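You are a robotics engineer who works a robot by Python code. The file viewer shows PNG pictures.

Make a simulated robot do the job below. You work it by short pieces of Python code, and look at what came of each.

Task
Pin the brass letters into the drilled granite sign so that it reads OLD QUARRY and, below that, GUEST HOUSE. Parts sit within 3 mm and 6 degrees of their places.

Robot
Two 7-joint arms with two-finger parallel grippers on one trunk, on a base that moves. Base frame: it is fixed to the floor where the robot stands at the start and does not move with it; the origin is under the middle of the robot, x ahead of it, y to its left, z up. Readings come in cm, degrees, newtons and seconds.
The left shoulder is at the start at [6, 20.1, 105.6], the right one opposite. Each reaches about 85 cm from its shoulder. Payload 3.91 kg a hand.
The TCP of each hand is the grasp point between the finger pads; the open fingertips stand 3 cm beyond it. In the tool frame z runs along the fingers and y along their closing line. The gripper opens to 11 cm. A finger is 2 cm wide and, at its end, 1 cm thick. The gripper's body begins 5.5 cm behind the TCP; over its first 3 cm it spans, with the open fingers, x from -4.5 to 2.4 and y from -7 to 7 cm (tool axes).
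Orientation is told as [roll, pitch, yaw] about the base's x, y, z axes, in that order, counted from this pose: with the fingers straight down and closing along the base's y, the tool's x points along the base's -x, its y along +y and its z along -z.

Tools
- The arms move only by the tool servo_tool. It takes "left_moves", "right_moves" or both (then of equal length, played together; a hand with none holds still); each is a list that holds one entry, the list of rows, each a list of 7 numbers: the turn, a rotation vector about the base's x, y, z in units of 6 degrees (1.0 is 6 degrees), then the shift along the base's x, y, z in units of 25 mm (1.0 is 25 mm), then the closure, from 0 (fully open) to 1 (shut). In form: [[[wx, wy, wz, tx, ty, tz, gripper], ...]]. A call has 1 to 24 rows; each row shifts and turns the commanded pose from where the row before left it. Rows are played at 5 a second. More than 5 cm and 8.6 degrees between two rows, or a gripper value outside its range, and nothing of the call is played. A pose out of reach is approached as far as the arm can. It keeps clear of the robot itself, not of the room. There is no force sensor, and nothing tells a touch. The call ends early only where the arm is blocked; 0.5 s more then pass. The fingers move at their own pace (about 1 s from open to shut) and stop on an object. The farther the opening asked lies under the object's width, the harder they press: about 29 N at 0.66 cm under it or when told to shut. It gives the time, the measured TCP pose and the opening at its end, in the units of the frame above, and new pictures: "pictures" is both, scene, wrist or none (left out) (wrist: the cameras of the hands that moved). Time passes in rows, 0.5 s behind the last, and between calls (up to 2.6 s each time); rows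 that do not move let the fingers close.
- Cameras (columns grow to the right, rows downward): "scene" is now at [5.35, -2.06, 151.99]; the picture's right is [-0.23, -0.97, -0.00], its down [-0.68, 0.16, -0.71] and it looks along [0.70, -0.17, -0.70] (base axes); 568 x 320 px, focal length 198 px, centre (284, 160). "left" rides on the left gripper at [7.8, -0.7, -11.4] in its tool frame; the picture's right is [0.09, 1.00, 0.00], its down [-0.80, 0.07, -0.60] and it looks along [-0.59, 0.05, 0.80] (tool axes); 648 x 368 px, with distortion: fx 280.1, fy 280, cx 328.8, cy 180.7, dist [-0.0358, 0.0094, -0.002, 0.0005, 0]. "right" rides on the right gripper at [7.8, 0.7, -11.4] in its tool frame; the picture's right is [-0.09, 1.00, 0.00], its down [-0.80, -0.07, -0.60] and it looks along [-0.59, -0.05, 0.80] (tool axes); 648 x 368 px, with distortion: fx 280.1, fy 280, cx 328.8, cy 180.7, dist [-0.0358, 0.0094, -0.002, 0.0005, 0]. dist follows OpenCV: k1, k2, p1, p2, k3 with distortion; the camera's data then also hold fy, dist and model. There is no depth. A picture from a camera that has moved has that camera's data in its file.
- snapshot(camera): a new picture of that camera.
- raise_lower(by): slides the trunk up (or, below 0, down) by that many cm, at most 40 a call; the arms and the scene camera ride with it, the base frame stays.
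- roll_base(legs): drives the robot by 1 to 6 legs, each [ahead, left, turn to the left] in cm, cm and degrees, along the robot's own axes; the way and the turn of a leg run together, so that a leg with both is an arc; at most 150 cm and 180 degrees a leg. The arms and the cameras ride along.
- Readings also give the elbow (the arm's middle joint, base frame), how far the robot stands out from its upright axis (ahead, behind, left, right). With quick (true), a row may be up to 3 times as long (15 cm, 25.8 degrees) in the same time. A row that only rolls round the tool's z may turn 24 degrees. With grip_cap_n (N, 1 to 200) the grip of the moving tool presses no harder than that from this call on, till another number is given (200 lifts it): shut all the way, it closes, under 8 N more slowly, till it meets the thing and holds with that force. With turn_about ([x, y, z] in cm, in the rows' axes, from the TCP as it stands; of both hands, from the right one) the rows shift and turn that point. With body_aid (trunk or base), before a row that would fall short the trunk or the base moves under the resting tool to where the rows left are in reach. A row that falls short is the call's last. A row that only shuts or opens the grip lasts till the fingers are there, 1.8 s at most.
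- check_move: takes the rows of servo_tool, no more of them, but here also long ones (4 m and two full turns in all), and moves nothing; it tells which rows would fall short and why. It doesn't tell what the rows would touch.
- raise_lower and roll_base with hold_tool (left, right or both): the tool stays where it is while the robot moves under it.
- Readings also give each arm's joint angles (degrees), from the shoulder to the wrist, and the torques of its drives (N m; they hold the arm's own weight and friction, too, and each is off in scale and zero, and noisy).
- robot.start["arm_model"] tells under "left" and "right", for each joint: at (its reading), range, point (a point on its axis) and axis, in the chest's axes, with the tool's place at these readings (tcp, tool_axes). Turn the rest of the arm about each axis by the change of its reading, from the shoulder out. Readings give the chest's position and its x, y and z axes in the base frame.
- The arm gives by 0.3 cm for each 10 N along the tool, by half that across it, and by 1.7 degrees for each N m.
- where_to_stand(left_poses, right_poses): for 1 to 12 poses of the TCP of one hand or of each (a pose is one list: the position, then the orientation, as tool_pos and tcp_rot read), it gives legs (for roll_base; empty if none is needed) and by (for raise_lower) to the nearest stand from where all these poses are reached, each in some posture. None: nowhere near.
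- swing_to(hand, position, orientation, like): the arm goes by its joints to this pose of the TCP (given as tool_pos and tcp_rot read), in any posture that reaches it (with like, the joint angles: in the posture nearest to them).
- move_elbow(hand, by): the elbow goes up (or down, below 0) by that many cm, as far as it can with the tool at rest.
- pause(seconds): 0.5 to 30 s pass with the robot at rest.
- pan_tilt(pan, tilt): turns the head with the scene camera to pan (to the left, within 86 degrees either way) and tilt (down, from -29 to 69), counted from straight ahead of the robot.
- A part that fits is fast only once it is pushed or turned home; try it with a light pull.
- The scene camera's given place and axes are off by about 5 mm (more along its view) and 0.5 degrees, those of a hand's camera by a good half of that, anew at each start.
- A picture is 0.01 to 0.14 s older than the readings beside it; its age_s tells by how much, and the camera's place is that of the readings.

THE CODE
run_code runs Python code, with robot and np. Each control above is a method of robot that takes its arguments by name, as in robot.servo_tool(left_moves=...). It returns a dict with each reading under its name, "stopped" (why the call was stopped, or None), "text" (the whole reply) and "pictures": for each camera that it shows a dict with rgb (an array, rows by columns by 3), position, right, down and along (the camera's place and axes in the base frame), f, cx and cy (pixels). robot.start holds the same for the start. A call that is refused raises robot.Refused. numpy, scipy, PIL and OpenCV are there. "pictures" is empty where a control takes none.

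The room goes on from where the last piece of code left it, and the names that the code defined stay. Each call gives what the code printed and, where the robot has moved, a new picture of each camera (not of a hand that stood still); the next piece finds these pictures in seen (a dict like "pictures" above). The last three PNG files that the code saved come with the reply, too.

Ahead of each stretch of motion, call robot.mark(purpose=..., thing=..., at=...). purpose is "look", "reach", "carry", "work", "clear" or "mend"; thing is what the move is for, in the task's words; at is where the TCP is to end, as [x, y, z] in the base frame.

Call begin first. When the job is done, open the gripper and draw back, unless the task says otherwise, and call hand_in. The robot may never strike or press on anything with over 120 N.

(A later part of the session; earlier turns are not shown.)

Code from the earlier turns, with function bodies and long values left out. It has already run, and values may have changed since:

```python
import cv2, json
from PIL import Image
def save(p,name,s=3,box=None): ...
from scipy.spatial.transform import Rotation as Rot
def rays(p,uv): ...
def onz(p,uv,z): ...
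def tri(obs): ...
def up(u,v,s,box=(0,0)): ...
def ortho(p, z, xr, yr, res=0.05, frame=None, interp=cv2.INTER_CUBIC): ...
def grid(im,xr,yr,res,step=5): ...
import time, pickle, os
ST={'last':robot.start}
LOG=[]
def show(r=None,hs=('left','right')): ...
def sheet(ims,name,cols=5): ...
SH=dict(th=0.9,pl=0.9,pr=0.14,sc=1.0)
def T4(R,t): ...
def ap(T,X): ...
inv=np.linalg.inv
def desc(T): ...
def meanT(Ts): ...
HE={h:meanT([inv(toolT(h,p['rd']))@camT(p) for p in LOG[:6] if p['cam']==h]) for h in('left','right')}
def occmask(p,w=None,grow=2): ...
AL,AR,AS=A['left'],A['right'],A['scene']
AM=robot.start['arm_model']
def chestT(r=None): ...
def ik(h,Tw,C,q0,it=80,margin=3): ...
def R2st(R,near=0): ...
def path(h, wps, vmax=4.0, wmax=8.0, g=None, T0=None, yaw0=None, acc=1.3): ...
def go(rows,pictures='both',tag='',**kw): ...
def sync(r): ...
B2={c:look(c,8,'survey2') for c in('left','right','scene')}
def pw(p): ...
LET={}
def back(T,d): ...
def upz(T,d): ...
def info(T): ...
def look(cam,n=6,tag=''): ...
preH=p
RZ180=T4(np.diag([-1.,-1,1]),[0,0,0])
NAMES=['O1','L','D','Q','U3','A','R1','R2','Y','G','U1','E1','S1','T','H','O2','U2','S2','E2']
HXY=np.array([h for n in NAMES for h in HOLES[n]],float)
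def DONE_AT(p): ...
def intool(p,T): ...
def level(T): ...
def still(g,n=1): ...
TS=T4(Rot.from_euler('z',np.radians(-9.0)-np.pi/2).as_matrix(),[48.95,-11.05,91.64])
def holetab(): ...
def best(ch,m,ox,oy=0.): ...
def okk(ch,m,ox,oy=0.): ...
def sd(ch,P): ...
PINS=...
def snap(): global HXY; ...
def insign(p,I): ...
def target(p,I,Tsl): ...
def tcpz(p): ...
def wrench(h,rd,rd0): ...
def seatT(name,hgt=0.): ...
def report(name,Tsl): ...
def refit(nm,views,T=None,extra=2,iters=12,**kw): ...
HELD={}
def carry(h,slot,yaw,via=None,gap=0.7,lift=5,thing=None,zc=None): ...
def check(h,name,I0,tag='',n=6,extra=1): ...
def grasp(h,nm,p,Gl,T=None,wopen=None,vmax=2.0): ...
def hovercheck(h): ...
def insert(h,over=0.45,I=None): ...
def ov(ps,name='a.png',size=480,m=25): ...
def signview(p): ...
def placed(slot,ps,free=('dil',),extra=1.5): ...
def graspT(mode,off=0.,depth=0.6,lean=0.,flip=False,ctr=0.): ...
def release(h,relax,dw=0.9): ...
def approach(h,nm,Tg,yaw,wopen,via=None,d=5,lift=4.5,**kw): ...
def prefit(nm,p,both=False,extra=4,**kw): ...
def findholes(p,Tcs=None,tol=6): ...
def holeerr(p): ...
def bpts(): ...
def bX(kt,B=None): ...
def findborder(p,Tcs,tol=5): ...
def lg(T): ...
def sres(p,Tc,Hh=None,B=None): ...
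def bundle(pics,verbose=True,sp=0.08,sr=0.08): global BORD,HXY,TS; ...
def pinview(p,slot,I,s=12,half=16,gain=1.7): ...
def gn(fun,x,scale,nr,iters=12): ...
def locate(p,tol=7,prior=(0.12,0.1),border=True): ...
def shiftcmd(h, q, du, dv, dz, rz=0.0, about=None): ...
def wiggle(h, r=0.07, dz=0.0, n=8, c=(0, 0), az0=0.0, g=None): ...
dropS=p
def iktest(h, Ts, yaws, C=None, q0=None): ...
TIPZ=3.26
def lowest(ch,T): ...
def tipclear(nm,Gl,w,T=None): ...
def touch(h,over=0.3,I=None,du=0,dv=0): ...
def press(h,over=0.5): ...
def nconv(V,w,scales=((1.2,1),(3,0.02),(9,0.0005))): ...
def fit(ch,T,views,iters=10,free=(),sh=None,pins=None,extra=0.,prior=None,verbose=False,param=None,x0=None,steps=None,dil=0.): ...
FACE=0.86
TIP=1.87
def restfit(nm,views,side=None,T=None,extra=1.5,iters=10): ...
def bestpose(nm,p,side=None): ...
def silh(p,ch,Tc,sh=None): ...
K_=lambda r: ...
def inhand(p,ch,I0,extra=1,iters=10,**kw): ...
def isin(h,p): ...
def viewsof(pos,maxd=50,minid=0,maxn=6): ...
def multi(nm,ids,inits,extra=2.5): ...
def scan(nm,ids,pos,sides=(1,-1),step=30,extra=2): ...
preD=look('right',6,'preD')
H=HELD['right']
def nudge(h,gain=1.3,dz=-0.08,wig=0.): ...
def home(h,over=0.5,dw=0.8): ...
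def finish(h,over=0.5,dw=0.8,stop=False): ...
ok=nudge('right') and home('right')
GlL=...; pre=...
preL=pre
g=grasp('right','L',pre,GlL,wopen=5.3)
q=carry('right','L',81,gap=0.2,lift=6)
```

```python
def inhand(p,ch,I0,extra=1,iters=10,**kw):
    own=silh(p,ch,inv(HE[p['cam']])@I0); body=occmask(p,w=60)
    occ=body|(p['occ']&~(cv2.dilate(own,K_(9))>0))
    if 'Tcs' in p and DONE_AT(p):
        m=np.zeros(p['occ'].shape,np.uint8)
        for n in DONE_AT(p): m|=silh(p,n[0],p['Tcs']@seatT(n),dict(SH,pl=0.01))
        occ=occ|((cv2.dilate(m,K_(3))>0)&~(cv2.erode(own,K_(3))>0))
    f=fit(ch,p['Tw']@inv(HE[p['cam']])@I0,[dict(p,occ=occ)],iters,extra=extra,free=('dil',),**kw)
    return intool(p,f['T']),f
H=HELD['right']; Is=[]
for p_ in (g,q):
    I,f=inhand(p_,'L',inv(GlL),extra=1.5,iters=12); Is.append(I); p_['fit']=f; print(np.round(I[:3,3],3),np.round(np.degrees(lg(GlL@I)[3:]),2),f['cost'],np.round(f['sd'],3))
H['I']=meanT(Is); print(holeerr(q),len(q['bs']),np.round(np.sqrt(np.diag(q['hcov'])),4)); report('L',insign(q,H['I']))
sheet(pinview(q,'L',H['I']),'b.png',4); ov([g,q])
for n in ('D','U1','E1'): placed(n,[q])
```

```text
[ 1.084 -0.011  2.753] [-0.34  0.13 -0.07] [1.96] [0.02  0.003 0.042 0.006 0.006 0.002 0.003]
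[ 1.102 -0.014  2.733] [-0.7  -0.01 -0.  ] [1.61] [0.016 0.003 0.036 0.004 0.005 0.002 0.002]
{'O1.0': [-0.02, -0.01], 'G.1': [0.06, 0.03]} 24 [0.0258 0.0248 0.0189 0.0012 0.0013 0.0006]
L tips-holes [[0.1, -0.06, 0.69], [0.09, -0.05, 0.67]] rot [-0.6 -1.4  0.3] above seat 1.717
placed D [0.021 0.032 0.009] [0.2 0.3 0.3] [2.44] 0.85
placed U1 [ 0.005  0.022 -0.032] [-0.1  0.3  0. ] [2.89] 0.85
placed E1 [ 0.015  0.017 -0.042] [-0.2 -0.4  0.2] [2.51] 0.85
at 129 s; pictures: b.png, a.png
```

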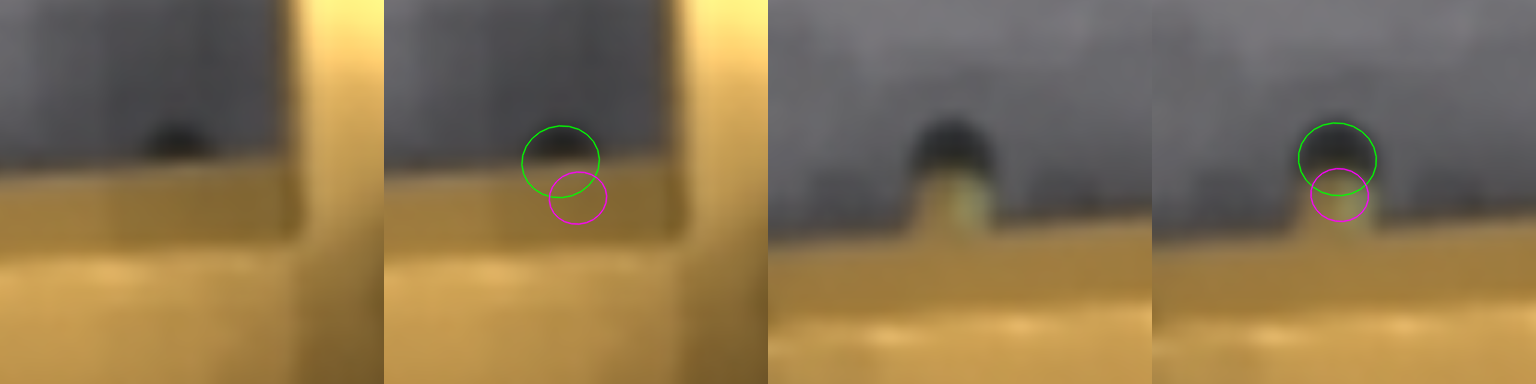

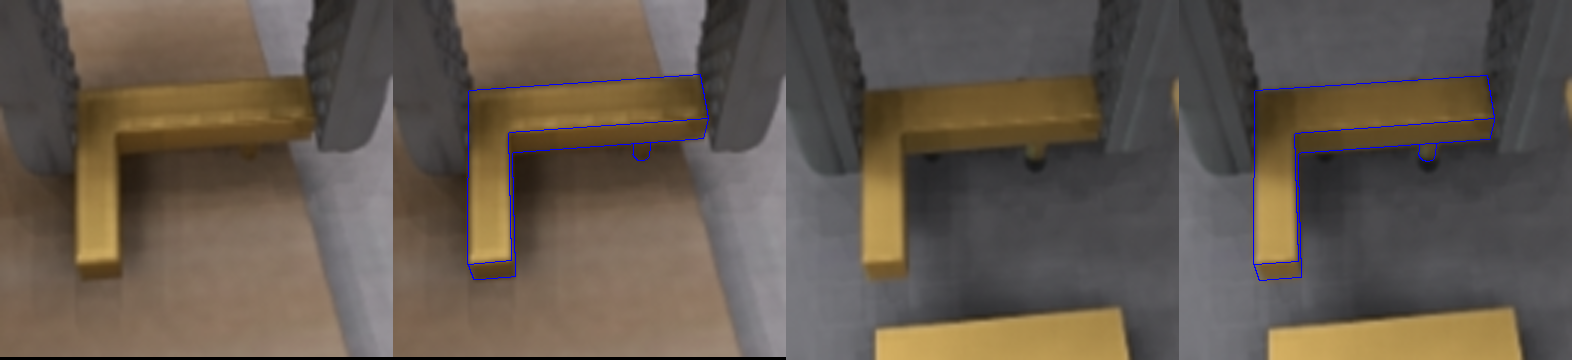

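```python
qL=q
ok=finish('right'); print(ok)
```

```text
right cmd [56.1   4.57 95.46] read-cmd [0.08 0.05 0.42] [0.2 0.2 0.2] w 4.37 q [-17.2, 53.8, 25.4, 77.4, -39.5, 69.9, -26.4] t 130.7
holes 2 0.164 | moved in hand [-0.026 -0.008 -0.055] [ 0.5  0.5 -0.2] cost [1.61]
L tips-holes [[0.05, 0.01, -0.12], [0.04, 0.01, -0.12]] rot [-0.2  0.   0.3] above seat 0.890
L tips-holes [[0.0, 0.02, -0.17], [0.0, 0.03, -0.16]] rot [0.3 0.5 0. ] above seat 0.835
force [ 1.6 -1.3  4.2] tcp [-16.464   4.679   4.492]
right cmd [56.08  4.6  95.38] read-cmd [0.1  0.02 0.5 ] [0.2 0.2 0.2] w 4.37 q [-17.2, 53.8, 25.4, 77.4, -39.6, 69.9, -26.3] t 131.4
holes 2 0.149 | moved in hand [-0.002 -0.001  0.001] [ 0.1  0.1 -0.1] cost [1.67]
L tips-holes [[0.04, 0.01, -0.13], [0.03, 0.01, -0.13]] rot [-0.1  0.   0.3] above seat 0.881
L tips-holes [[0.03, 0.01, -0.13], [0.03, 0.02, -0.13]] rot [0.  0.1 0.2] above seat 0.882
force [-2.6 -2.7  6.4] tcp [-16.474   4.673   4.484]
NOT IN
False
at 131 s; pictures: scene, right, b.png
```

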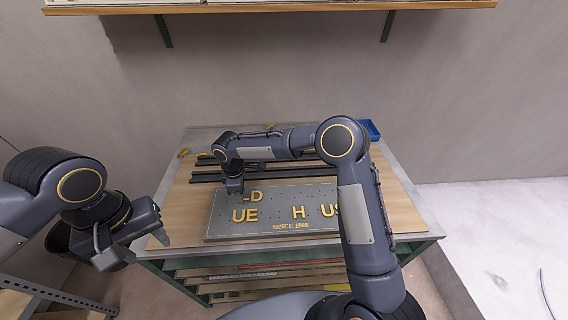

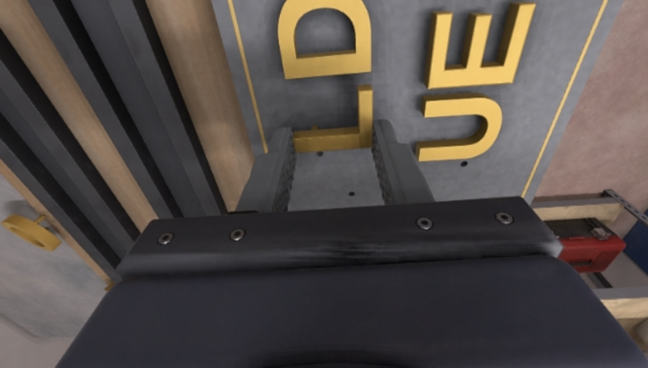

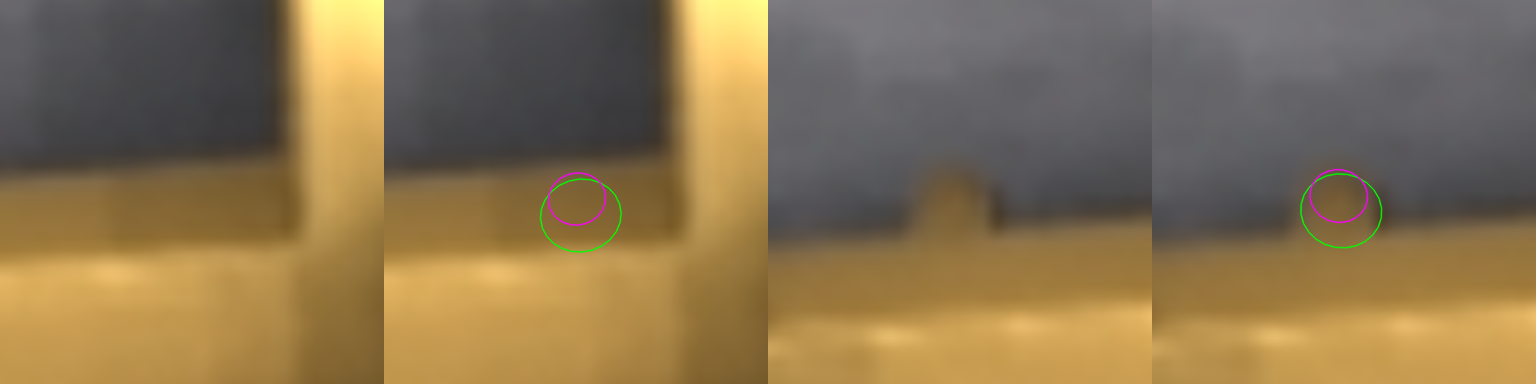

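```python
def shove(h,du,dv,dz=0.,wig=0.):
    H=HELD[h]; p=H['pp']; slot=H['slot']
    Tb=shiftcmd(h,p,du,dv,0); rows=path(h,[(Tb,)],vmax=0.2)
    rows+=wiggle(h,wig,dz,7) if wig else path(h,[(upz(Tb,dz),)],vmax=0.2,T0=Tb)
    r=go({h:rows},tag='nudge'+slot); p=check(h,slot,H['I'],'nudge'+slot); print('force',wrench(h,p['rd'],H['p']['rd'])[0],'tcp',tcpz(p)); H['pp']=p
    return isin(h,p)
ok=shove('right',-0.09,-0.02,0.0)
if ok: ok=home('right')
else: sheet(pinview(HELD['right']['pp'],'L',HELD['right']['pp']['I']),'b.png',4)
print(ok)
```

```text
right cmd [56.07  4.69 95.38] read-cmd [0.23 0.08 0.14] [0.2 0.2 0.2] w 4.37 q [-17.3, 54.1, 25.2, 77.5, -39.7, 69.6, -26.2] t 132.1
holes 3 0.226 | moved in hand [ 0.003  0.001 -0.001] [-0.3  0.5 -0.1] cost [1.68]
L tips-holes [[-0.06, -0.0, -0.46], [-0.08, 0.0, -0.47]] rot [-0.2 -0.   0.3] above seat 0.543
L tips-holes [[-0.08, -0.01, -0.45], [-0.09, -0.01, -0.47]] rot [-0.5  0.4  0.3] above seat 0.542
force [ 0.9 -0.1 -0.3] tcp [-16.582   4.667   4.145]
right cmd [56.07  4.69 94.27] read-cmd [ 0.04 -0.06  0.68] [ 0.2 -0.1  0.3] w 4.37 q [-17.3, 54.5, 24.8, 78.2, -40.2, 68.3, -25.7] t 133.4
holes 2 0.316 | moved in hand [-0.014 -0.001 -0.018] [ 0.   0.2 -0.1] cost [1.58]
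L tips-holes [[-0.07, -0.03, -1.11], [-0.08, -0.03, -1.1]] rot [0.2 0.1 0.2] above seat -0.100
L tips-holes [[-0.09, -0.03, -1.12], [-0.1, -0.03, -1.12]] rot [0.2 0.3 0.2] above seat -0.118
force [ 0.1 -1.7  8.5] tcp [-16.576   4.605   3.504]
right cmd [56.07  4.69 94.79] read-cmd [0.05 0.14 0.31] [ 0.  0. -0.] w 5.21 q [-17.4, 54.4, 24.8, 78.0, -39.9, 68.7, -25.6] t 134.8
True
at 135 s; pictures: scene, right
```

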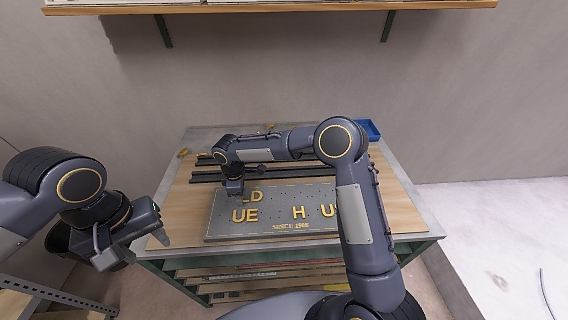

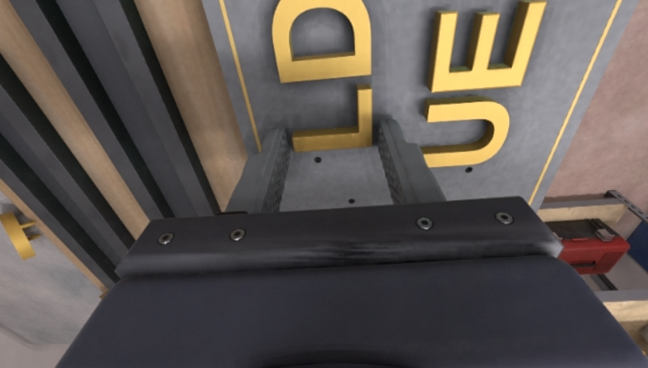

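```python
def w2sg(X): return np.round(ap(inv(TS),np.atleast_2d(X))+[0,0,TS[2,3]],1)
X,e=tri([(pw(preL),(181,58)),(pw(LOG[1]),(152,162)),(pw(AR),(111,90))]); print('block/wall corner',np.round(X,1),w2sg(X),e)
sc=look('scene',4)
save(sc,'a.png',3); save(preL,'b.png',2.5)
for nm,a,b in (('cable end',(528,257),(540,268)),('bracket L',(172,42),(168,47)),('bracket R',(374,37),(384,42)),('shelf corner L',(57,11),(31,16)),('shelf corner R',(476,4),(494,8))):
    X,e=tri([(AS,a),(sc,b)]); print(nm,np.round(X,1),w2sg(X),e)
for p_,uv in((B2['left'],[(250,205),(400,214),(120,181)]),(B2['right'],[(320,199),(400,192),(600,180)]),(preH,[(30,252),(60,268)])):
    print('table back edge',w2sg(onz(pw(p_),uv,88.3)))
```

```text
block/wall corner [ 72.2 -90.9  58.6] [[75.3 35.5 58.6]] [array([-11. ,  -9.9]), array([-3. ,  9.8]), array([ 8.9, -6.7])]
cable end [  15.1 -171.6   13.7] [[163.9  -8.3  13.7]] [array([ 0.2, -0.1]), array([-0.2,  0.1])]
bracket L [ 86.9  16.8 134. ] [[-33.4  33.2 134. ]] [array([-0.5, -0.5]), array([0.6, 0.5])]
bracket R [ 87.5 -59.8 131.1] [[ 42.2  45.8 131.2]] [array([-0. ,  0.1]), array([ 0.1, -0.1])]
shelf corner L [ 56.4  26.3 146.5] [[-38.    1.5 146.5]] [array([-0.7, -0.9]), array([0.9, 1.1])]
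shelf corner R [ 77.8 -91.2 142. ] [[ 74.8  41.  142. ]] [array([-0.2,  0.3]), array([ 0.2, -0.3])]
table back edge [[-12.5  58.6  88.3]
 [-45.2  55.8  88.3]
 [ 13.2  55.2  88.3]]
table back edge [[ 24.9  56.   88.3]
 [  8.6  55.4  88.3]
 [-31.4  55.9  88.3]]
table back edge [[-6.2 57.1 88.3]
 [-9.9 56.5 88.3]]
at 135 s; pictures: a.png, b.png
```

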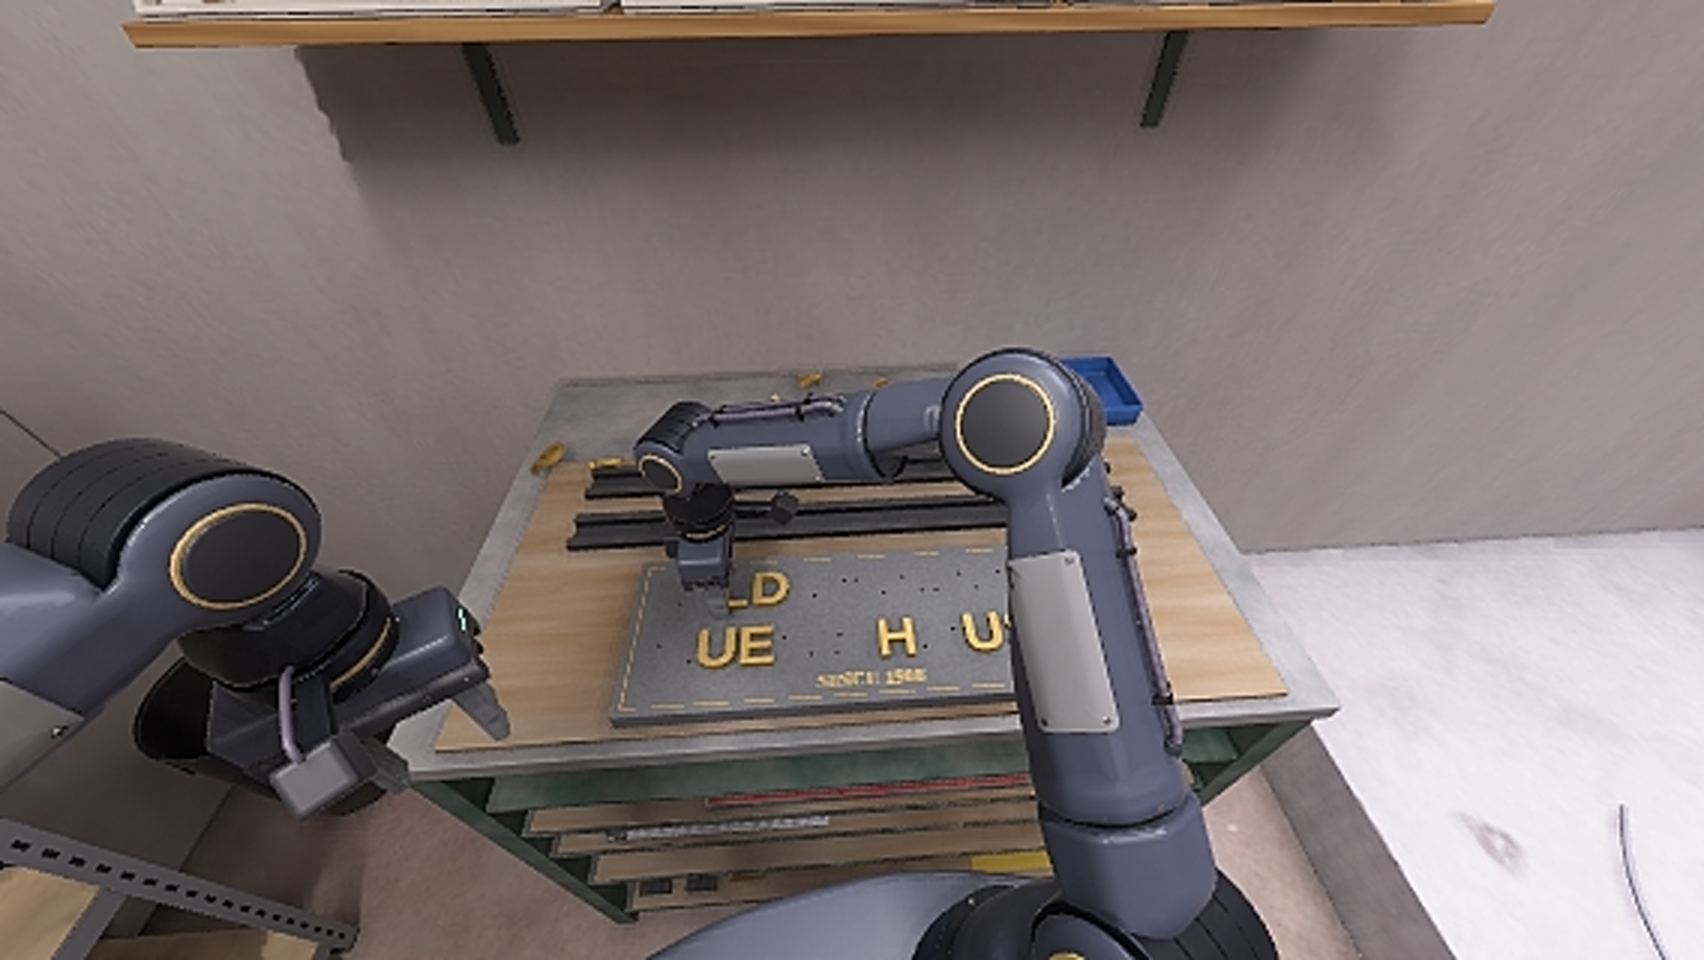

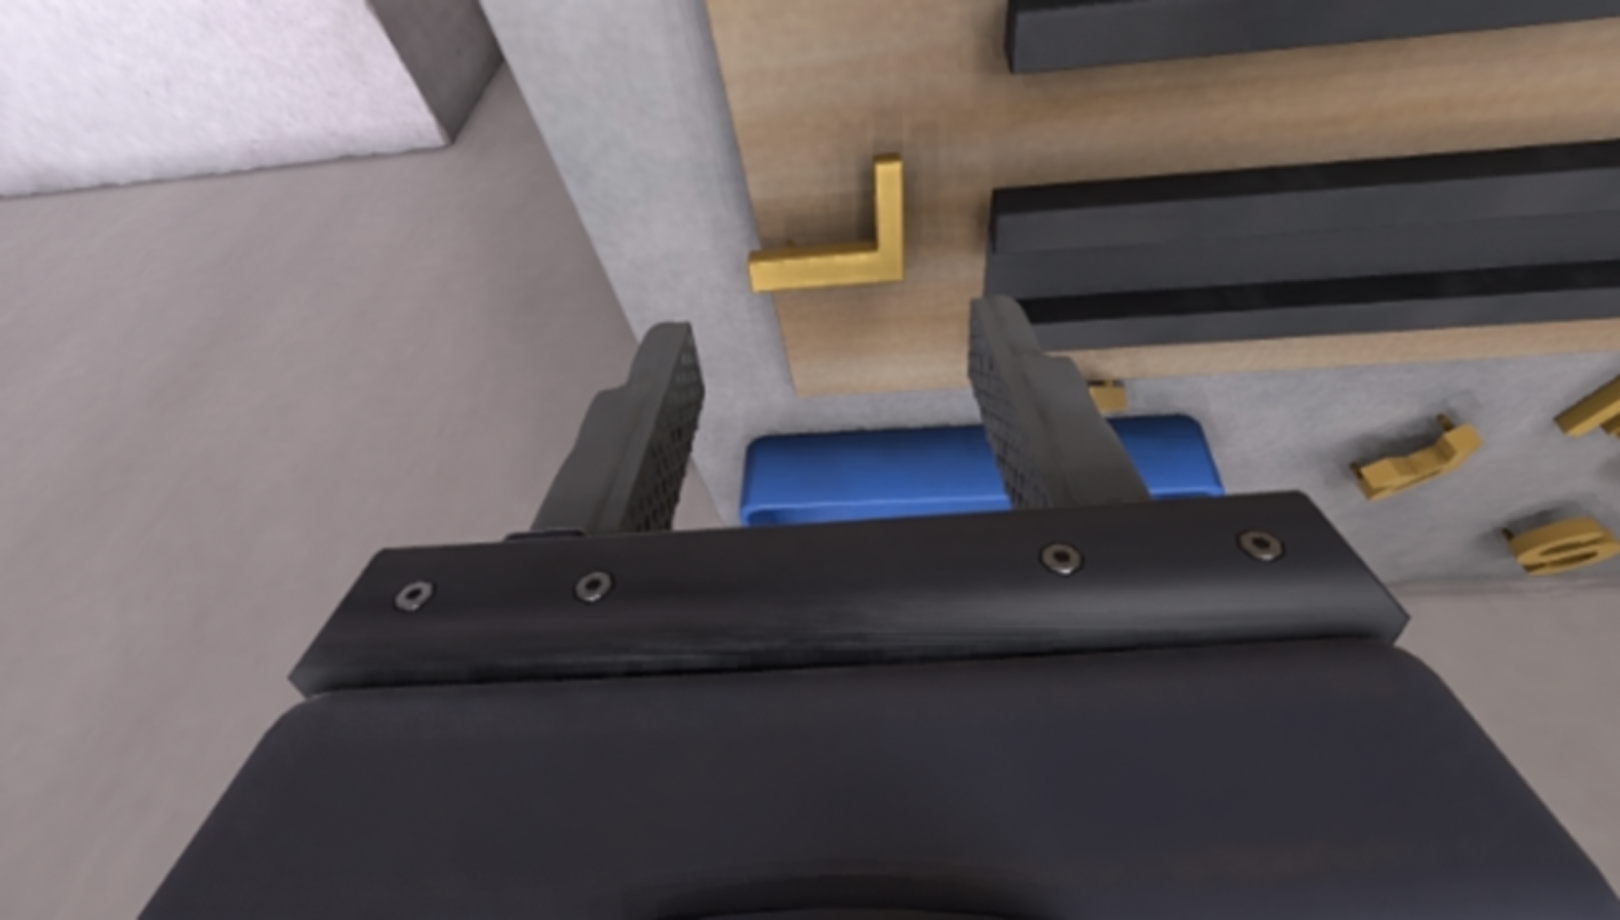

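```python
def onv(p,uv,v):
    Ti=inv(TS); o=ap(Ti,p['position']); d=rays(p,uv)@Ti[:3,:3].T; t=(v-o[1])/d[:,1]; return np.round(o+d*t[:,None]+[0,0,TS[2,3]],1)
print('step corner',onv(pw(preL),[(179,58),(202,25)],57),'step foot',w2sg(onz(sc,[(453,318),(421,256)],0)),'post foot',w2sg(onz(sc,[(115,313)],0)),'bench foot',w2sg(onz(sc,[(210,306)],0)))
print('brackets',onv(sc,[(168,47),(384,42),(158,15)],57))
print('bar',w2sg(onz(pw(preD),[(45,338)],0)),w2sg(onz(pw(preD),[(45,338)],15)),w2sg(onz(pw(dropS),[(22,200)],0)))
print('bench foot L cam',w2sg(onz(pw(LOG[2]),[up(1022,114,2.5)],0)),w2sg(onz(pw(LOG[1]),[up(1232,38,2.5)],0)))
robot.mark(purpose='look',thing='room to turn the base',at=[56.1,4.7,94.8])
r=robot.pan_tilt(pan=86,tilt=40); ST['last']=r; pl_=r['pictures']['scene']; save(pl_,'a.png',3)
im=ortho(pl_,0,(-130,120),(-60,190),0.3); Image.fromarray(grid(im,(-130,120),(-60,190),0.3,20)).save('b.png')
```

```text
step corner [[99.7 57.  21.9]
 [98.5 57.  -0.2]] step foot [[100.3 -26.8   0. ]
 [101.5   9.    0. ]] post foot [[-104.7   -8.    -0. ]] bench foot [[-47.3  -9.1  -0. ]]
brackets [[-43.7  57.  128.2]
 [ 48.3  57.  128.3]
 [-43.1  57.  138.9]]
bar [[ 8.560e+01 -1.677e+02 -1.000e-01]] [[  78.2 -146.3   14.9]] [[ 8.860e+01 -1.704e+02 -1.000e-01]]
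bench foot L cam [[-48.1 -11.3  -0. ]] [[-47.4 -11.7  -0. ]]
at 137 s; pictures: scene, a.png, b.png
```

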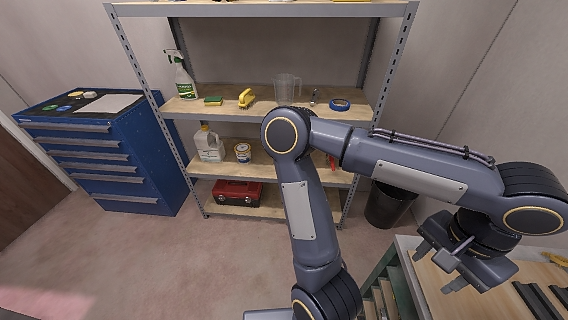

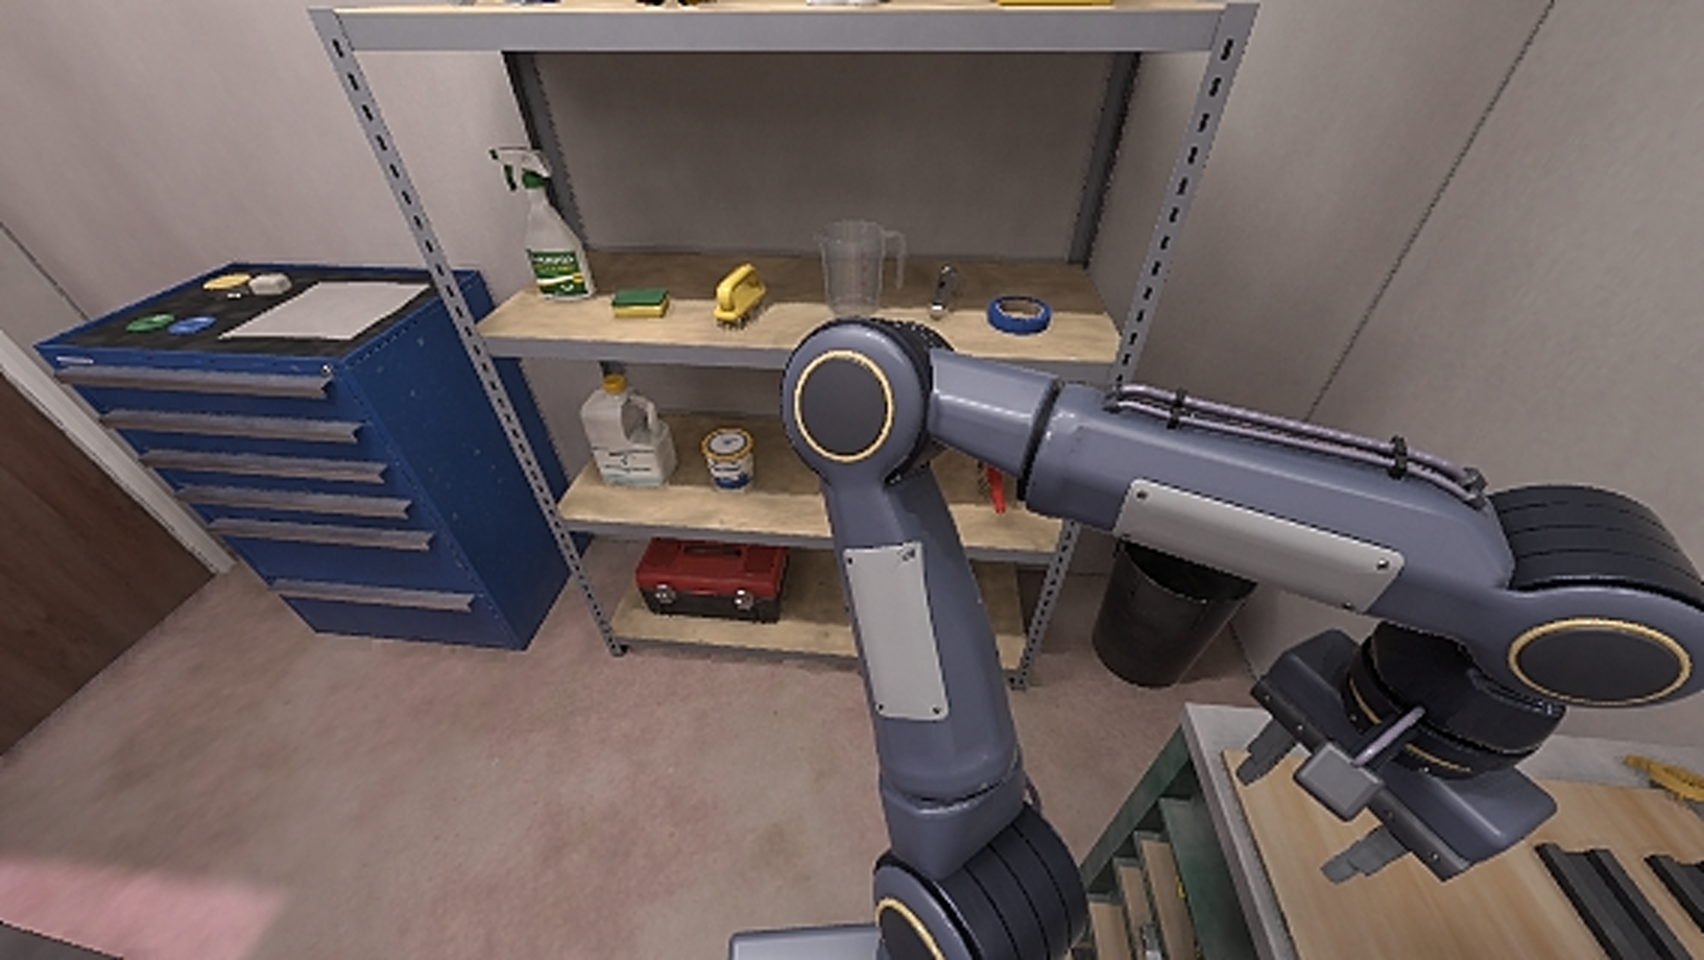

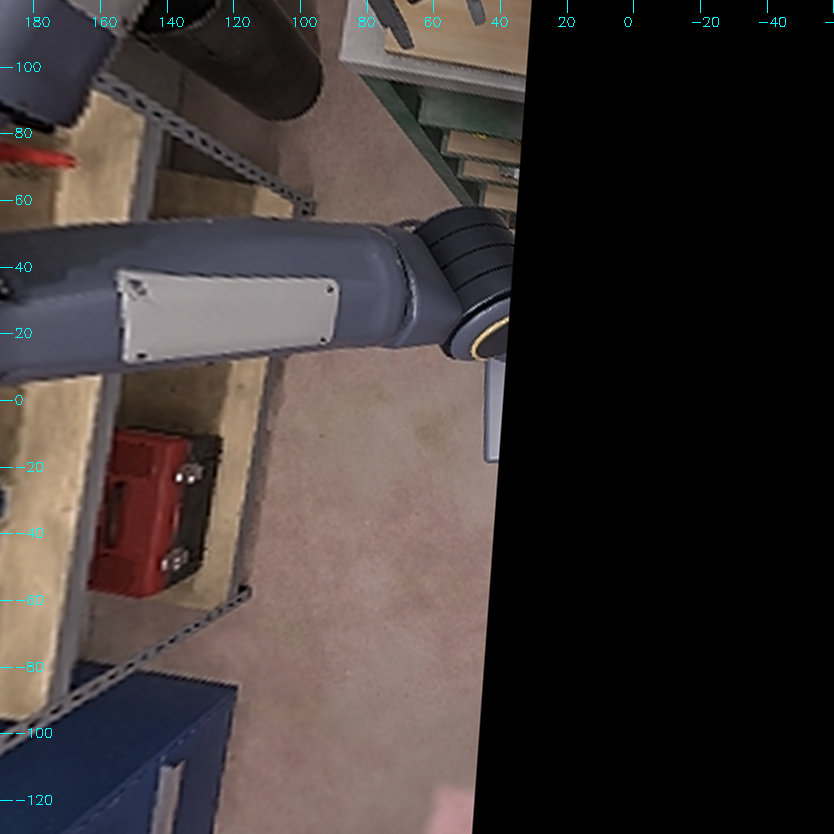

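```python
def graspL(mode,off=0.,lean=0.,flip=False,ctr=0.,d=None):
    al=abs(lean); s=np.interp(al,[0,10,20,40],[1.0,0.7,0.5,0.25]); d=np.interp(al,[0,10,20],[0.62,0.75,0.83]) if d is None else d
    G=graspT(mode,off,d,lean,flip,ctr); a0=np.radians(mode); e=np.array([-np.sin(a0),np.cos(a0),0])
    c=ap(G,[[1,0,TIPZ],[-1,0,TIPZ]]); lo=c[np.argmin(c[:,2])]; sg=np.sign((lo-c.mean(0))@e)
    if al>0.5: G=T4(np.eye(3),e*((off+sg*s)-lo@e))@G
    return G
def standT(us,vs,rel=90,zc=114.57):
    # right shoulder at (us,vs) in the sign's axes; rel = heading from the bench's normal
    hd=np.radians(-9+rel); R=Rot.from_euler('z',hd).as_matrix(); sh=ap(TS,[us,vs,0]); c=sh-R@[5.9,-20.09,0]; c[2]=zc
    return T4(R,c)
def reach(T,C,h='right'):
    w=ap(inv(C),back(T,20.5)[:3,3]); s=np.array(AM[h]['point'][1]); d=w-s; D=np.linalg.norm(d)
    if D>63.9 or D<19: return None,D
    best=None
    for q7 in(-100,0,100):
        q0=[-np.degrees(np.arctan2(d[1],d[0])),40,15,70,-20,70,q7]
        qq,e,pt=ik(h,T,C,q0,40,margin=4)
        if e<0.1 and (best is None or abs(qq[6])<abs(best[6])): best=qq
        if best is not None and abs(best[6])<150: break
    return best,D
LET['Y'][:3,3]=[102,-13.5,89.5]; LET['U3'][:3,3]=[93.4,-5.9,89.6]; LET['R1'][:3,3]=[85.4,-36.6,89.6]
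PLAN=dict(A=('A',[(160,0)]),R1=('R1',[(90,1.4),(0,0.9)]),R2=('R2',[(90,1.4),(0,0.9)]),O1=('O1',[(90,0)]),S2=('S1',[(90,0)]),G=('G',[(0,-0.1)]),Y=('Y',[(90,-0.78)]),U3=('U3',[(0,0.3)]),O2=('O2',[(90,0)]),T=('T',[(90,0)]),Q=('Q',[(0,0)]))
t0=time.time()
for nm,(slot,ms) in PLAN.items():
    print(nm,w2sg(LET[nm][:3,3]),'slot',np.round(seatT(slot)[:2,3],1))
    for mode,off in ms:
        o=[]
        for us in(25,15,5,-5,-15,-25):
            C=standT(us,-17.7); got='-'
            for lean in sorted(range(-45,46,5),key=abs):
                G=graspL(mode,off,lean); qq,D=reach(LET[nm]@G,C)
                if qq is None and D<63.9: qq,D=reach(LET[nm]@graspL(mode,off,lean,True),C)
                if qq is not None:
                    Dp=np.linalg.norm(back(TS@seatT(slot)@G,20.5)[:3,3]-ap(C,AM['right']['point'][1])); got='%d(%.0f/%.0f q6 %d)'%(lean,D,Dp,qq[5]); break
            o.append(got)
        print('   mode',mode,o)
print(time.time()-t0)
```

```text
A [[35.4 33.7 90.2]] slot [5.8 4.7]
   mode 160 ['10(63/32 q6 100)', '15(63/29 q6 90)', '25(63/32 q6 79)', '40(62/40 q6 64)', '-', '-']
R1 [[19.6 40.1 89.6]] slot [10.8  4.7]
   mode 90 ['0(62/27 q6 80)', '0(61/23 q6 -78)', '0(61/23 q6 72)', '0(63/27 q6 74)', '-10(63/30 q6 66)', '-25(63/33 q6 50)']
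   mode 0 ['0(63/27 q6 85)', '0(62/24 q6 77)', '0(62/24 q6 76)', '5(63/27 q6 71)', '20(63/30 q6 61)', '-']
R2 [[-19.4  40.   89.7]] slot [15.6  4.7]
   mode 90 ['-', '-', '-', '-', '0(64/37 q6 90)', '0(63/45 q6 84)']
   mode 0 ['-', '35(62/11 q6 59)', '20(63/19 q6 76)', '10(63/28 q6 84)', '5(63/37 q6 82)', '0(64/47 q6 88)']
O1 [[ 6.5 40.4 89.9]] slot [-20.1   4.7]
   mode 90 ['0(61/50 q6 69)', '0(59/42 q6 63)', '0(58/34 q6 62)', '0(60/27 q6 65)', '0(62/23 q6 72)', '20(63/26 q6 69)']
S2 [[ 8.  48.5 89.6]] slot [-7.9 -2.9]
   mode 90 ['25(63/28 q6 64)', '15(63/23 q6 63)', '10(63/17 q6 67)', '15(62/15 q6 59)', '20(63/21 q6 55)', '30(63/32 q6 46)']
G [[-2.3 34.3 90.2]] slot [-21.7  -2.9]
   mode 0 ['25(63/47 q6 83)', '15(63/38 q6 95)', '10(63/29 q6 101)', '10(63/20 q6 103)', '15(63/11 q6 96)', '25(62/6 q6 84)']
Y [[-5.8 52.9 89.5]] slot [20.5  4.7]
   mode 90 ['-', '-45(64/25 q6 47)', '-40(63/23 q6 46)', '-35(63/26 q6 53)', '-35(64/32 q6 53)', '-45(62/38 q6 37)']
U3 [[-11.9  43.2  89.6]] slot [1.  4.7]
   mode 0 ['0(63/33 q6 59)', '0(58/27 q6 47)', '0(54/23 q6 39)', '0(52/23 q6 23)', '0(52/28 q6 23)', '0(53/35 q6 27)']
O2 [[-26.2  34.5  90.1]] slot [ 8.3 -2.9]
   mode 90 ['-', '-30(63/23 q6 61)', '-10(64/15 q6 83)', '0(63/20 q6 87)', '0(59/28 q6 77)', '0(57/36 q6 71)']
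T [[-37.3  31.4  90.4]] slot [-3.3 -2.9]
   mode 90 ['-', '-', '-35(63/26 q6 66)', '-20(62/16 q6 79)', '-5(64/18 q6 98)', '0(63/26 q6 100)']
Q [[-46.6  34.3  89.9]] slot [-4.   4.7]
   mode 0 ['-', '-', '-', '-', '-20(64/32 q6 83)', '0(62/31 q6 83)']
2.1149487495422363
at 137 s; pictures: none, as the robot has not moved
```

```python
def leg_to(C):
    x,y,hd=ST['last']['robot x, y, heading']; th=(np.degrees(np.arctan2(C[1,0],C[0,0]))-hd+180)%360-180; a=np.radians(hd); t=np.radians(th)
    d=np.array([[np.cos(a),np.sin(a)],[-np.sin(a),np.cos(a)]])@(C[:2,3]-[x,y])
    V=np.eye(2) if abs(t)<1e-3 else np.array([[np.sin(t),np.cos(t)-1],[1-np.cos(t),np.sin(t)]])/t
    l=np.linalg.solve(V,d); return [round(float(l[0]),2),round(float(l[1]),2),round(float(th),2)]
def where():
    C=chestT(); print('base',ST['last']['robot x, y, heading'],'axis',w2sg(C[:3,3]),'right shoulder',w2sg(ap(C,AM['right']['point'][1])))
robot.mark(purpose='clear',thing='brass letter L',at=[56.1,4.7,103.8])
r=robot.raise_lower(by=9); sync(r); print(r['stopped']); show(); where()
C1=standT(16,-19.0); leg=leg_to(C1); print(leg,np.round(C1[:3,3],1))
robot.mark(purpose='reach',thing='brass letter A',at=[56.1,4.7,103.8])
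r=robot.roll_base(legs=[leg],hold_tool='right'); sync(r); print(r['text']); where()
```

```text
None
left [34.1, 22.36, 122.05] [-0.1, 0.0, 20.0] w 5.22 q [-55.9, -16.9, -27.3, 115.4, -25.0, 90.3, 52.4]
right [56.1, 4.8, 103.9] [-0.4, 0.2, 81.0] w 5.21 q [-17.3, 54.6, 24.9, 78.0, -40.0, 68.7, -25.5]
t 138.6 base [6.99, 0.2, 0.1] chest [7.23, 0.24, 114.55]
base [6.99, 0.2, 0.1] axis [[ -4.6 -42.9 114.5]] right shoulder [[ 14.3 -33.9 114.6]]
[-18.99, -21.97, 80.9] [  6.9 -26.5 114.6]
t: 152.1
left_tool_pos: [-8.61, 6.63, 122.01]
left_tcp_rot: [-0.2, -0.1, 94.7]
left_width: 5.22
left_joint angles: [-55.9, -16.9, -27.3, 115.2, -24.9, 90.4, 52.3]
left_joint torques: [-0.58, 3.51, 2.18, -5.17, 0.04, -0.03, -0.05]
left_elbow: [-32.05, -14.66, 142.33]
right_tool_pos: [56.35, 4.05, 104.08]
right_tcp_rot: [-0.1, 0.0, 80.4]
right_width: 5.21
right_joint angles: [28.5, 20.4, 4.8, 98.5, -24.7, 55.1, -16.6]
right_joint torques: [-3.99, -12.35, 1.79, -4.56, 0.03, -0.01, -0.09]
right_elbow: [45.04, -19.04, 142.57]
trunk travel left (down, up): [-59.0, 0.0]
robot x, y, heading: [5.5, -25.08, 74.7]
stands out: [46.5, 28.7, 46.6, 47.1]
chest position: [5.53, -25.06, 114.65]
chest axes: [[0.2629, 0.9648, -0.0011], [-0.9648, 0.2629, 0.0002], [0.0005, 0.001, 1.0]]
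head pan, tilt: [85.9, 40.0]
stopped in leg 1: the robot was blocked (the scanner: something stands in the base's way); the commanded pose is now the measured one
base [5.5, -25.08, 74.7] axis [[ 20.7 -40.6 114.6]] right shoulder [[ 17.  -20.  114.7]]
at 152 s; pictures: scene, right, left
```

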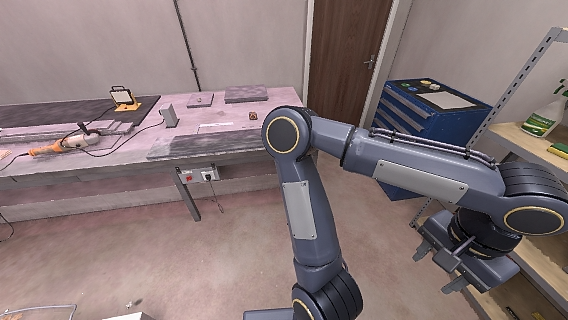

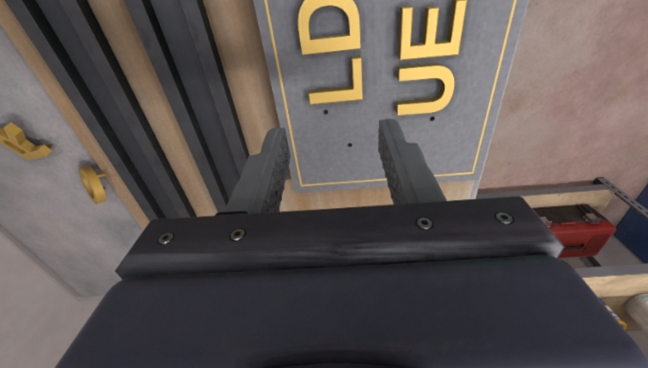

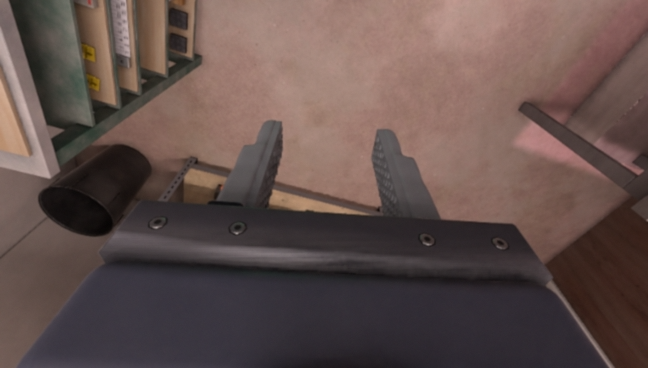

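```python
robot.mark(purpose='look',thing='brass letters',at=[56.3,4.1,104.1])
r=robot.pan_tilt(pan=-75,tilt=48); ST['last']=r
pS=look('right',6,'stand1'); locate(pS); print(len(pS['hs']),len(pS['bs']),pS['hrms'],desc(pS['Tw']@pS['Tcs']),desc(TS))
for n in ('L','D','U1','E1'): placed(n,[pS])
def options(nm,slot,mode,off,C=None,n=2,leans=None,**kw):
    C=chestT() if C is None else C; o=[]
    for lean in (leans or sorted(range(-48,49,3),key=abs)):
        for fl in(False,True):
            G=graspL(mode,off,lean,fl,**kw); Tg=LET[nm]@G; qq,D=reach(Tg,C)
            if qq is None: continue
            qp,Dp=reach(TS@seatT(slot)@G,C)
            o.append(lean); print(' ',nm,'mode',mode,'lean',lean,'flip',fl,info(Tg),'D %.1f'%D,np.round(qq[[3,5,6]]),'| place D %.1f'%Dp,None if qp is None else np.round(qp[[3,5,6]]),'yaw %.0f'%R2st((TS@seatT(slot)@G)[:3,:3])[1])
        if len(set(o))>=n: break
for nm,slot,mode,off in(('A','A',160,0),('R1','R1',90,0.6),('O1','O1',90,0),('S2','S1',90,0),('G','G',0,-0.1),('U3','U3',0,0.7)): options(nm,slot,mode,off,n=1)
```

```text
3 43 0.27357044166602423 pos [ 48.94 -11.    91.47] upaz -9.1 tilt 0.0 toward -9 pos [ 48.88 -10.97  91.44] upaz -9.0 tilt 0.0 toward -37
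placed L [ 0.027 -0.028  0.016] [-0.2  0.3  0.1] [3.43] 0.85
placed D [ 0.014  0.037 -0.04 ] [ 1.  -0.   0.1] [3.41] 0.85
placed U1 [ 0.009  0.037 -0.041] [-0.4  0.4 -0. ] [3.68] 0.85
placed E1 [ 0.019  0.038 -0.025] [-0.1 -0.  -0. ] [3.56] 0.85
  A mode 160 lean 18 flip False [ 77.76 -51.09  92.62] swing [-3.5 19.5] yaw 162.4 D 63.4 [ 26.  92. 168.] | place D 32.4 [120.  40.  28.] yaw -29
  A mode 160 lean 18 flip True [ 77.76 -51.09  92.62] swing [-3.5 19.5] yaw -17.6 D 63.4 [26. 91. -6.] | place D 32.4 [ 120.   40. -135.] yaw 151
  R1 mode 90 lean 0 flip False [ 85.7  -35.34  91.98] swing [-15.6  11. ] yaw -72.2 D 63.4 [26. 84. 70.] | place D 25.6 [134.  20. 120.] yaw -99
  R1 mode 90 lean 0 flip True [ 85.7  -35.34  91.98] swing [-15.6  11. ] yaw 107.8 D 63.4 [  26.   85. -107.] | place D 25.6 [134.  21. -53.] yaw 81
  O1 mode 90 lean 0 flip False [ 87.78 -23.76  92.56] swing [0.5 0.9] yaw 79.2 D 61.6 [ 37.  70. -74.] | place D 44.6 [ 94.  42. 146.] yaw -99
  O1 mode 90 lean 0 flip True [ 87.78 -23.76  92.56] swing [0.5 0.9] yaw -100.8 D 61.6 [ 37.  70. 101.] | place D 44.6 [ 94.  43. -21.] yaw 81
  S2 mode 90 lean 24 flip False [ 95.   -25.73  92.09] swing [-18.3 -15.7] yaw 130.0 D 63.4 [  25.   62. -113.] | place D 23.2 [138.  -5.  89.] yaw -99
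  S2 mode 90 lean 24 flip True [ 95.   -25.73  92.09] swing [-18.3 -15.7] yaw -50.0 D 63.4 [25. 60. 57.] | place D 23.2 [138.  -4. -56.] yaw 81
  G mode 0 lean 21 flip False [ 83.99 -14.39  92.68] swing [ 7.4 15.9] yaw 164.2 D 63.6 [  24.   93. -149.] | place D 39.7 [105.  42. -60.] yaw 171
  G mode 0 lean 21 flip True [ 83.99 -14.39  92.68] swing [ 7.4 15.9] yaw -15.8 D 63.6 [24. 90. 22.] | place D 39.7 [ 105.  -43. -145.] yaw -9
  U3 mode 0 lean 0 flip False [92.89 -5.43 92.24] swing [ -3.8 -24.5] yaw -154.9 D 61.6 [  38.   53. -164.] | place D 30.1 [ 125.   29. -115.] yaw 171
  U3 mode 0 lean 0 flip True [92.89 -5.43 92.24] swing [ -3.8 -24.5] yaw 25.1 D 61.6 [38. 45.  1.] | place D 30.1 [125.  25.  44.] yaw -9
at 155 s; pictures: scene
```

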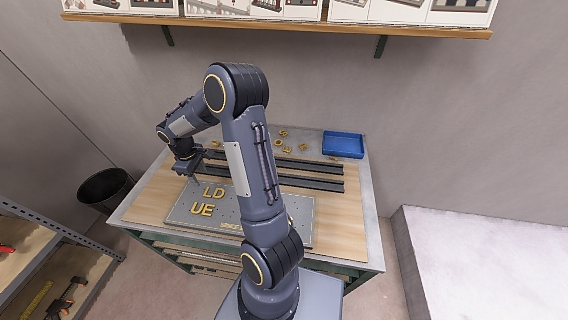

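```python
Gl=graspL(90,0,0,False); Tg=level(LET['O1'])@Gl; print(info(Tg))
pre=approach('right','O1',Tg,79,6.4,via=[])
if pre is not None:
    prefit('O1',pre,both=True); ov([pre]); print(ST['last']['right_elbow'],ST['last']['chest position'])
```

```text
[ 87.74 -23.73  92.56] swing [0. 0.] yaw 79.2
14 every row is in reach
right cmd [ 87.74 -23.73  97.56] read-cmd [-0.2   0.01 -0.1 ] [-0.2  0.  -0.2] w 6.37 q [72.9, 48.2, 1.2, 40.2, -7.2, 72.5, -75.5] t 158.9
O1 pos [ 87.96 -23.69  89.64] upaz 162.2 tilt 0.1 toward 19 [2.15]
O1 pos [ 87.94 -23.7   89.64] upaz -17.8 tilt 0.1 toward -162 [2.]
[57.57, -25.68, 127.23] [5.64, -25.09, 114.63]
at 159 s; pictures: scene, right, a.png
```

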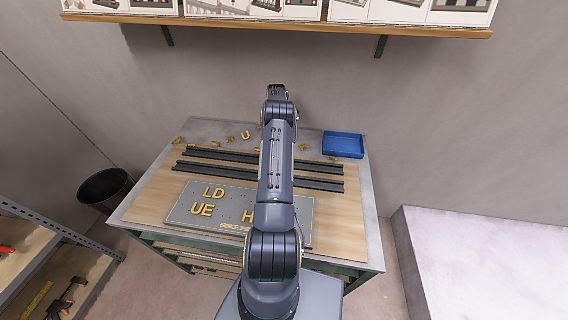

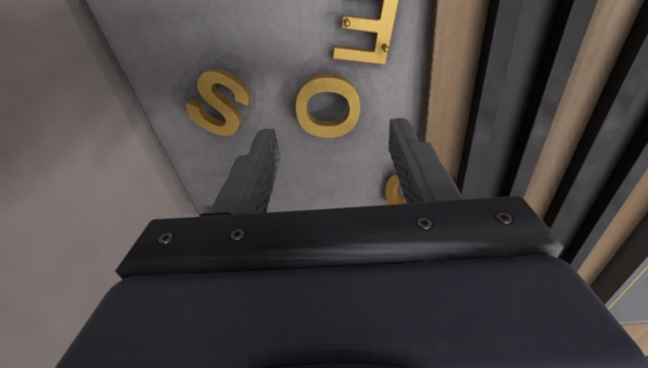

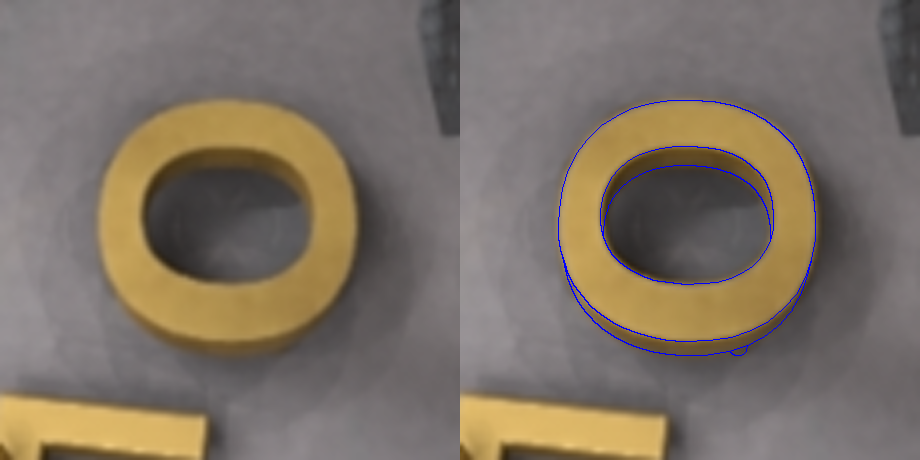

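```python
preO=pre
fs=[refit('S2',[pre],T=T,extra=3,iters=14) for T in (LET['S2'],LET['S2']@RZ180)]; LET['S2']=min(fs,key=lambda f:f['cost'][0])['T']
LET['E2']=refit('E2',[pre],extra=3,iters=14)['T']
Gl=graspL(90,0,0,True); print(info(LET['O1']@Gl))
g=grasp('right','O1',pre,Gl,T=level(LET['O1']),wopen=5.4)
q=carry('right','O1',81,gap=0.45,lift=7); ov([g,q])
if q: print(holeerr(q)); sheet(pinview(q,'O1',HELD['right']['I']),'b.png',4)
```

```text
S2 pos [ 95.53 -26.22  89.65] upaz -139.9 tilt 0.2 toward 130 [1.44]
S2 pos [ 95.66 -25.99  89.06] upaz 44.4 tilt 5.9 toward -85 [4.08]
E2 pos [ 84.18 -28.08  87.5 ] upaz -112.1 tilt 178.5 toward 15 [5.31]
[ 87.94 -23.7   92.28] swing [ 0.  -0.1] yaw 72.2
grasp [ 88.1  -23.6   92.28] swing [0.1 0. ] yaw 72.4
right cmd [ 88.1  -23.6   92.28] read-cmd [-0.23 -0.04  0.02] [-0.1 -0.1  0.2] w 4.59 q [73.0, 53.7, 0.1, 39.1, -6.3, 68.0, -69.4] t 161.4
in hand off plan [ 0.04  0.01 -0.03] [ 0.1  0.1 -0. ] [1.57]
hover [56.65  8.16 96.44] swing [-0.   0.1] yaw 81.1
16 every row is in reach
right cmd [56.65  8.16 96.44] read-cmd [-0.36  0.12  0.17] [-0.1 -0.1  0. ] w 4.59 q [24.1, 33.5, -0.8, 93.9, -24.6, 46.8, -15.0] t 165.1
holes 1 0.229 | moved in hand [ 0.01 -0.    0.01] [-0.3 -0.2  0.6] [1.77]
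I [ 0.05 -0.01  2.67] [-0.2 -0.2  0.5]
O1 tips-holes [[0.18, -0.37, 0.55], [0.16, -0.33, 0.56]] rot [-0.2 -0.3  0.6] above seat 1.568
sign pos [ 49.05 -11.02  91.39] upaz -9.0 tilt 0.1 toward -33
{'G.1': [0.09, 0.02]}
at 165 s; pictures: scene, right, a.png, b.png
```

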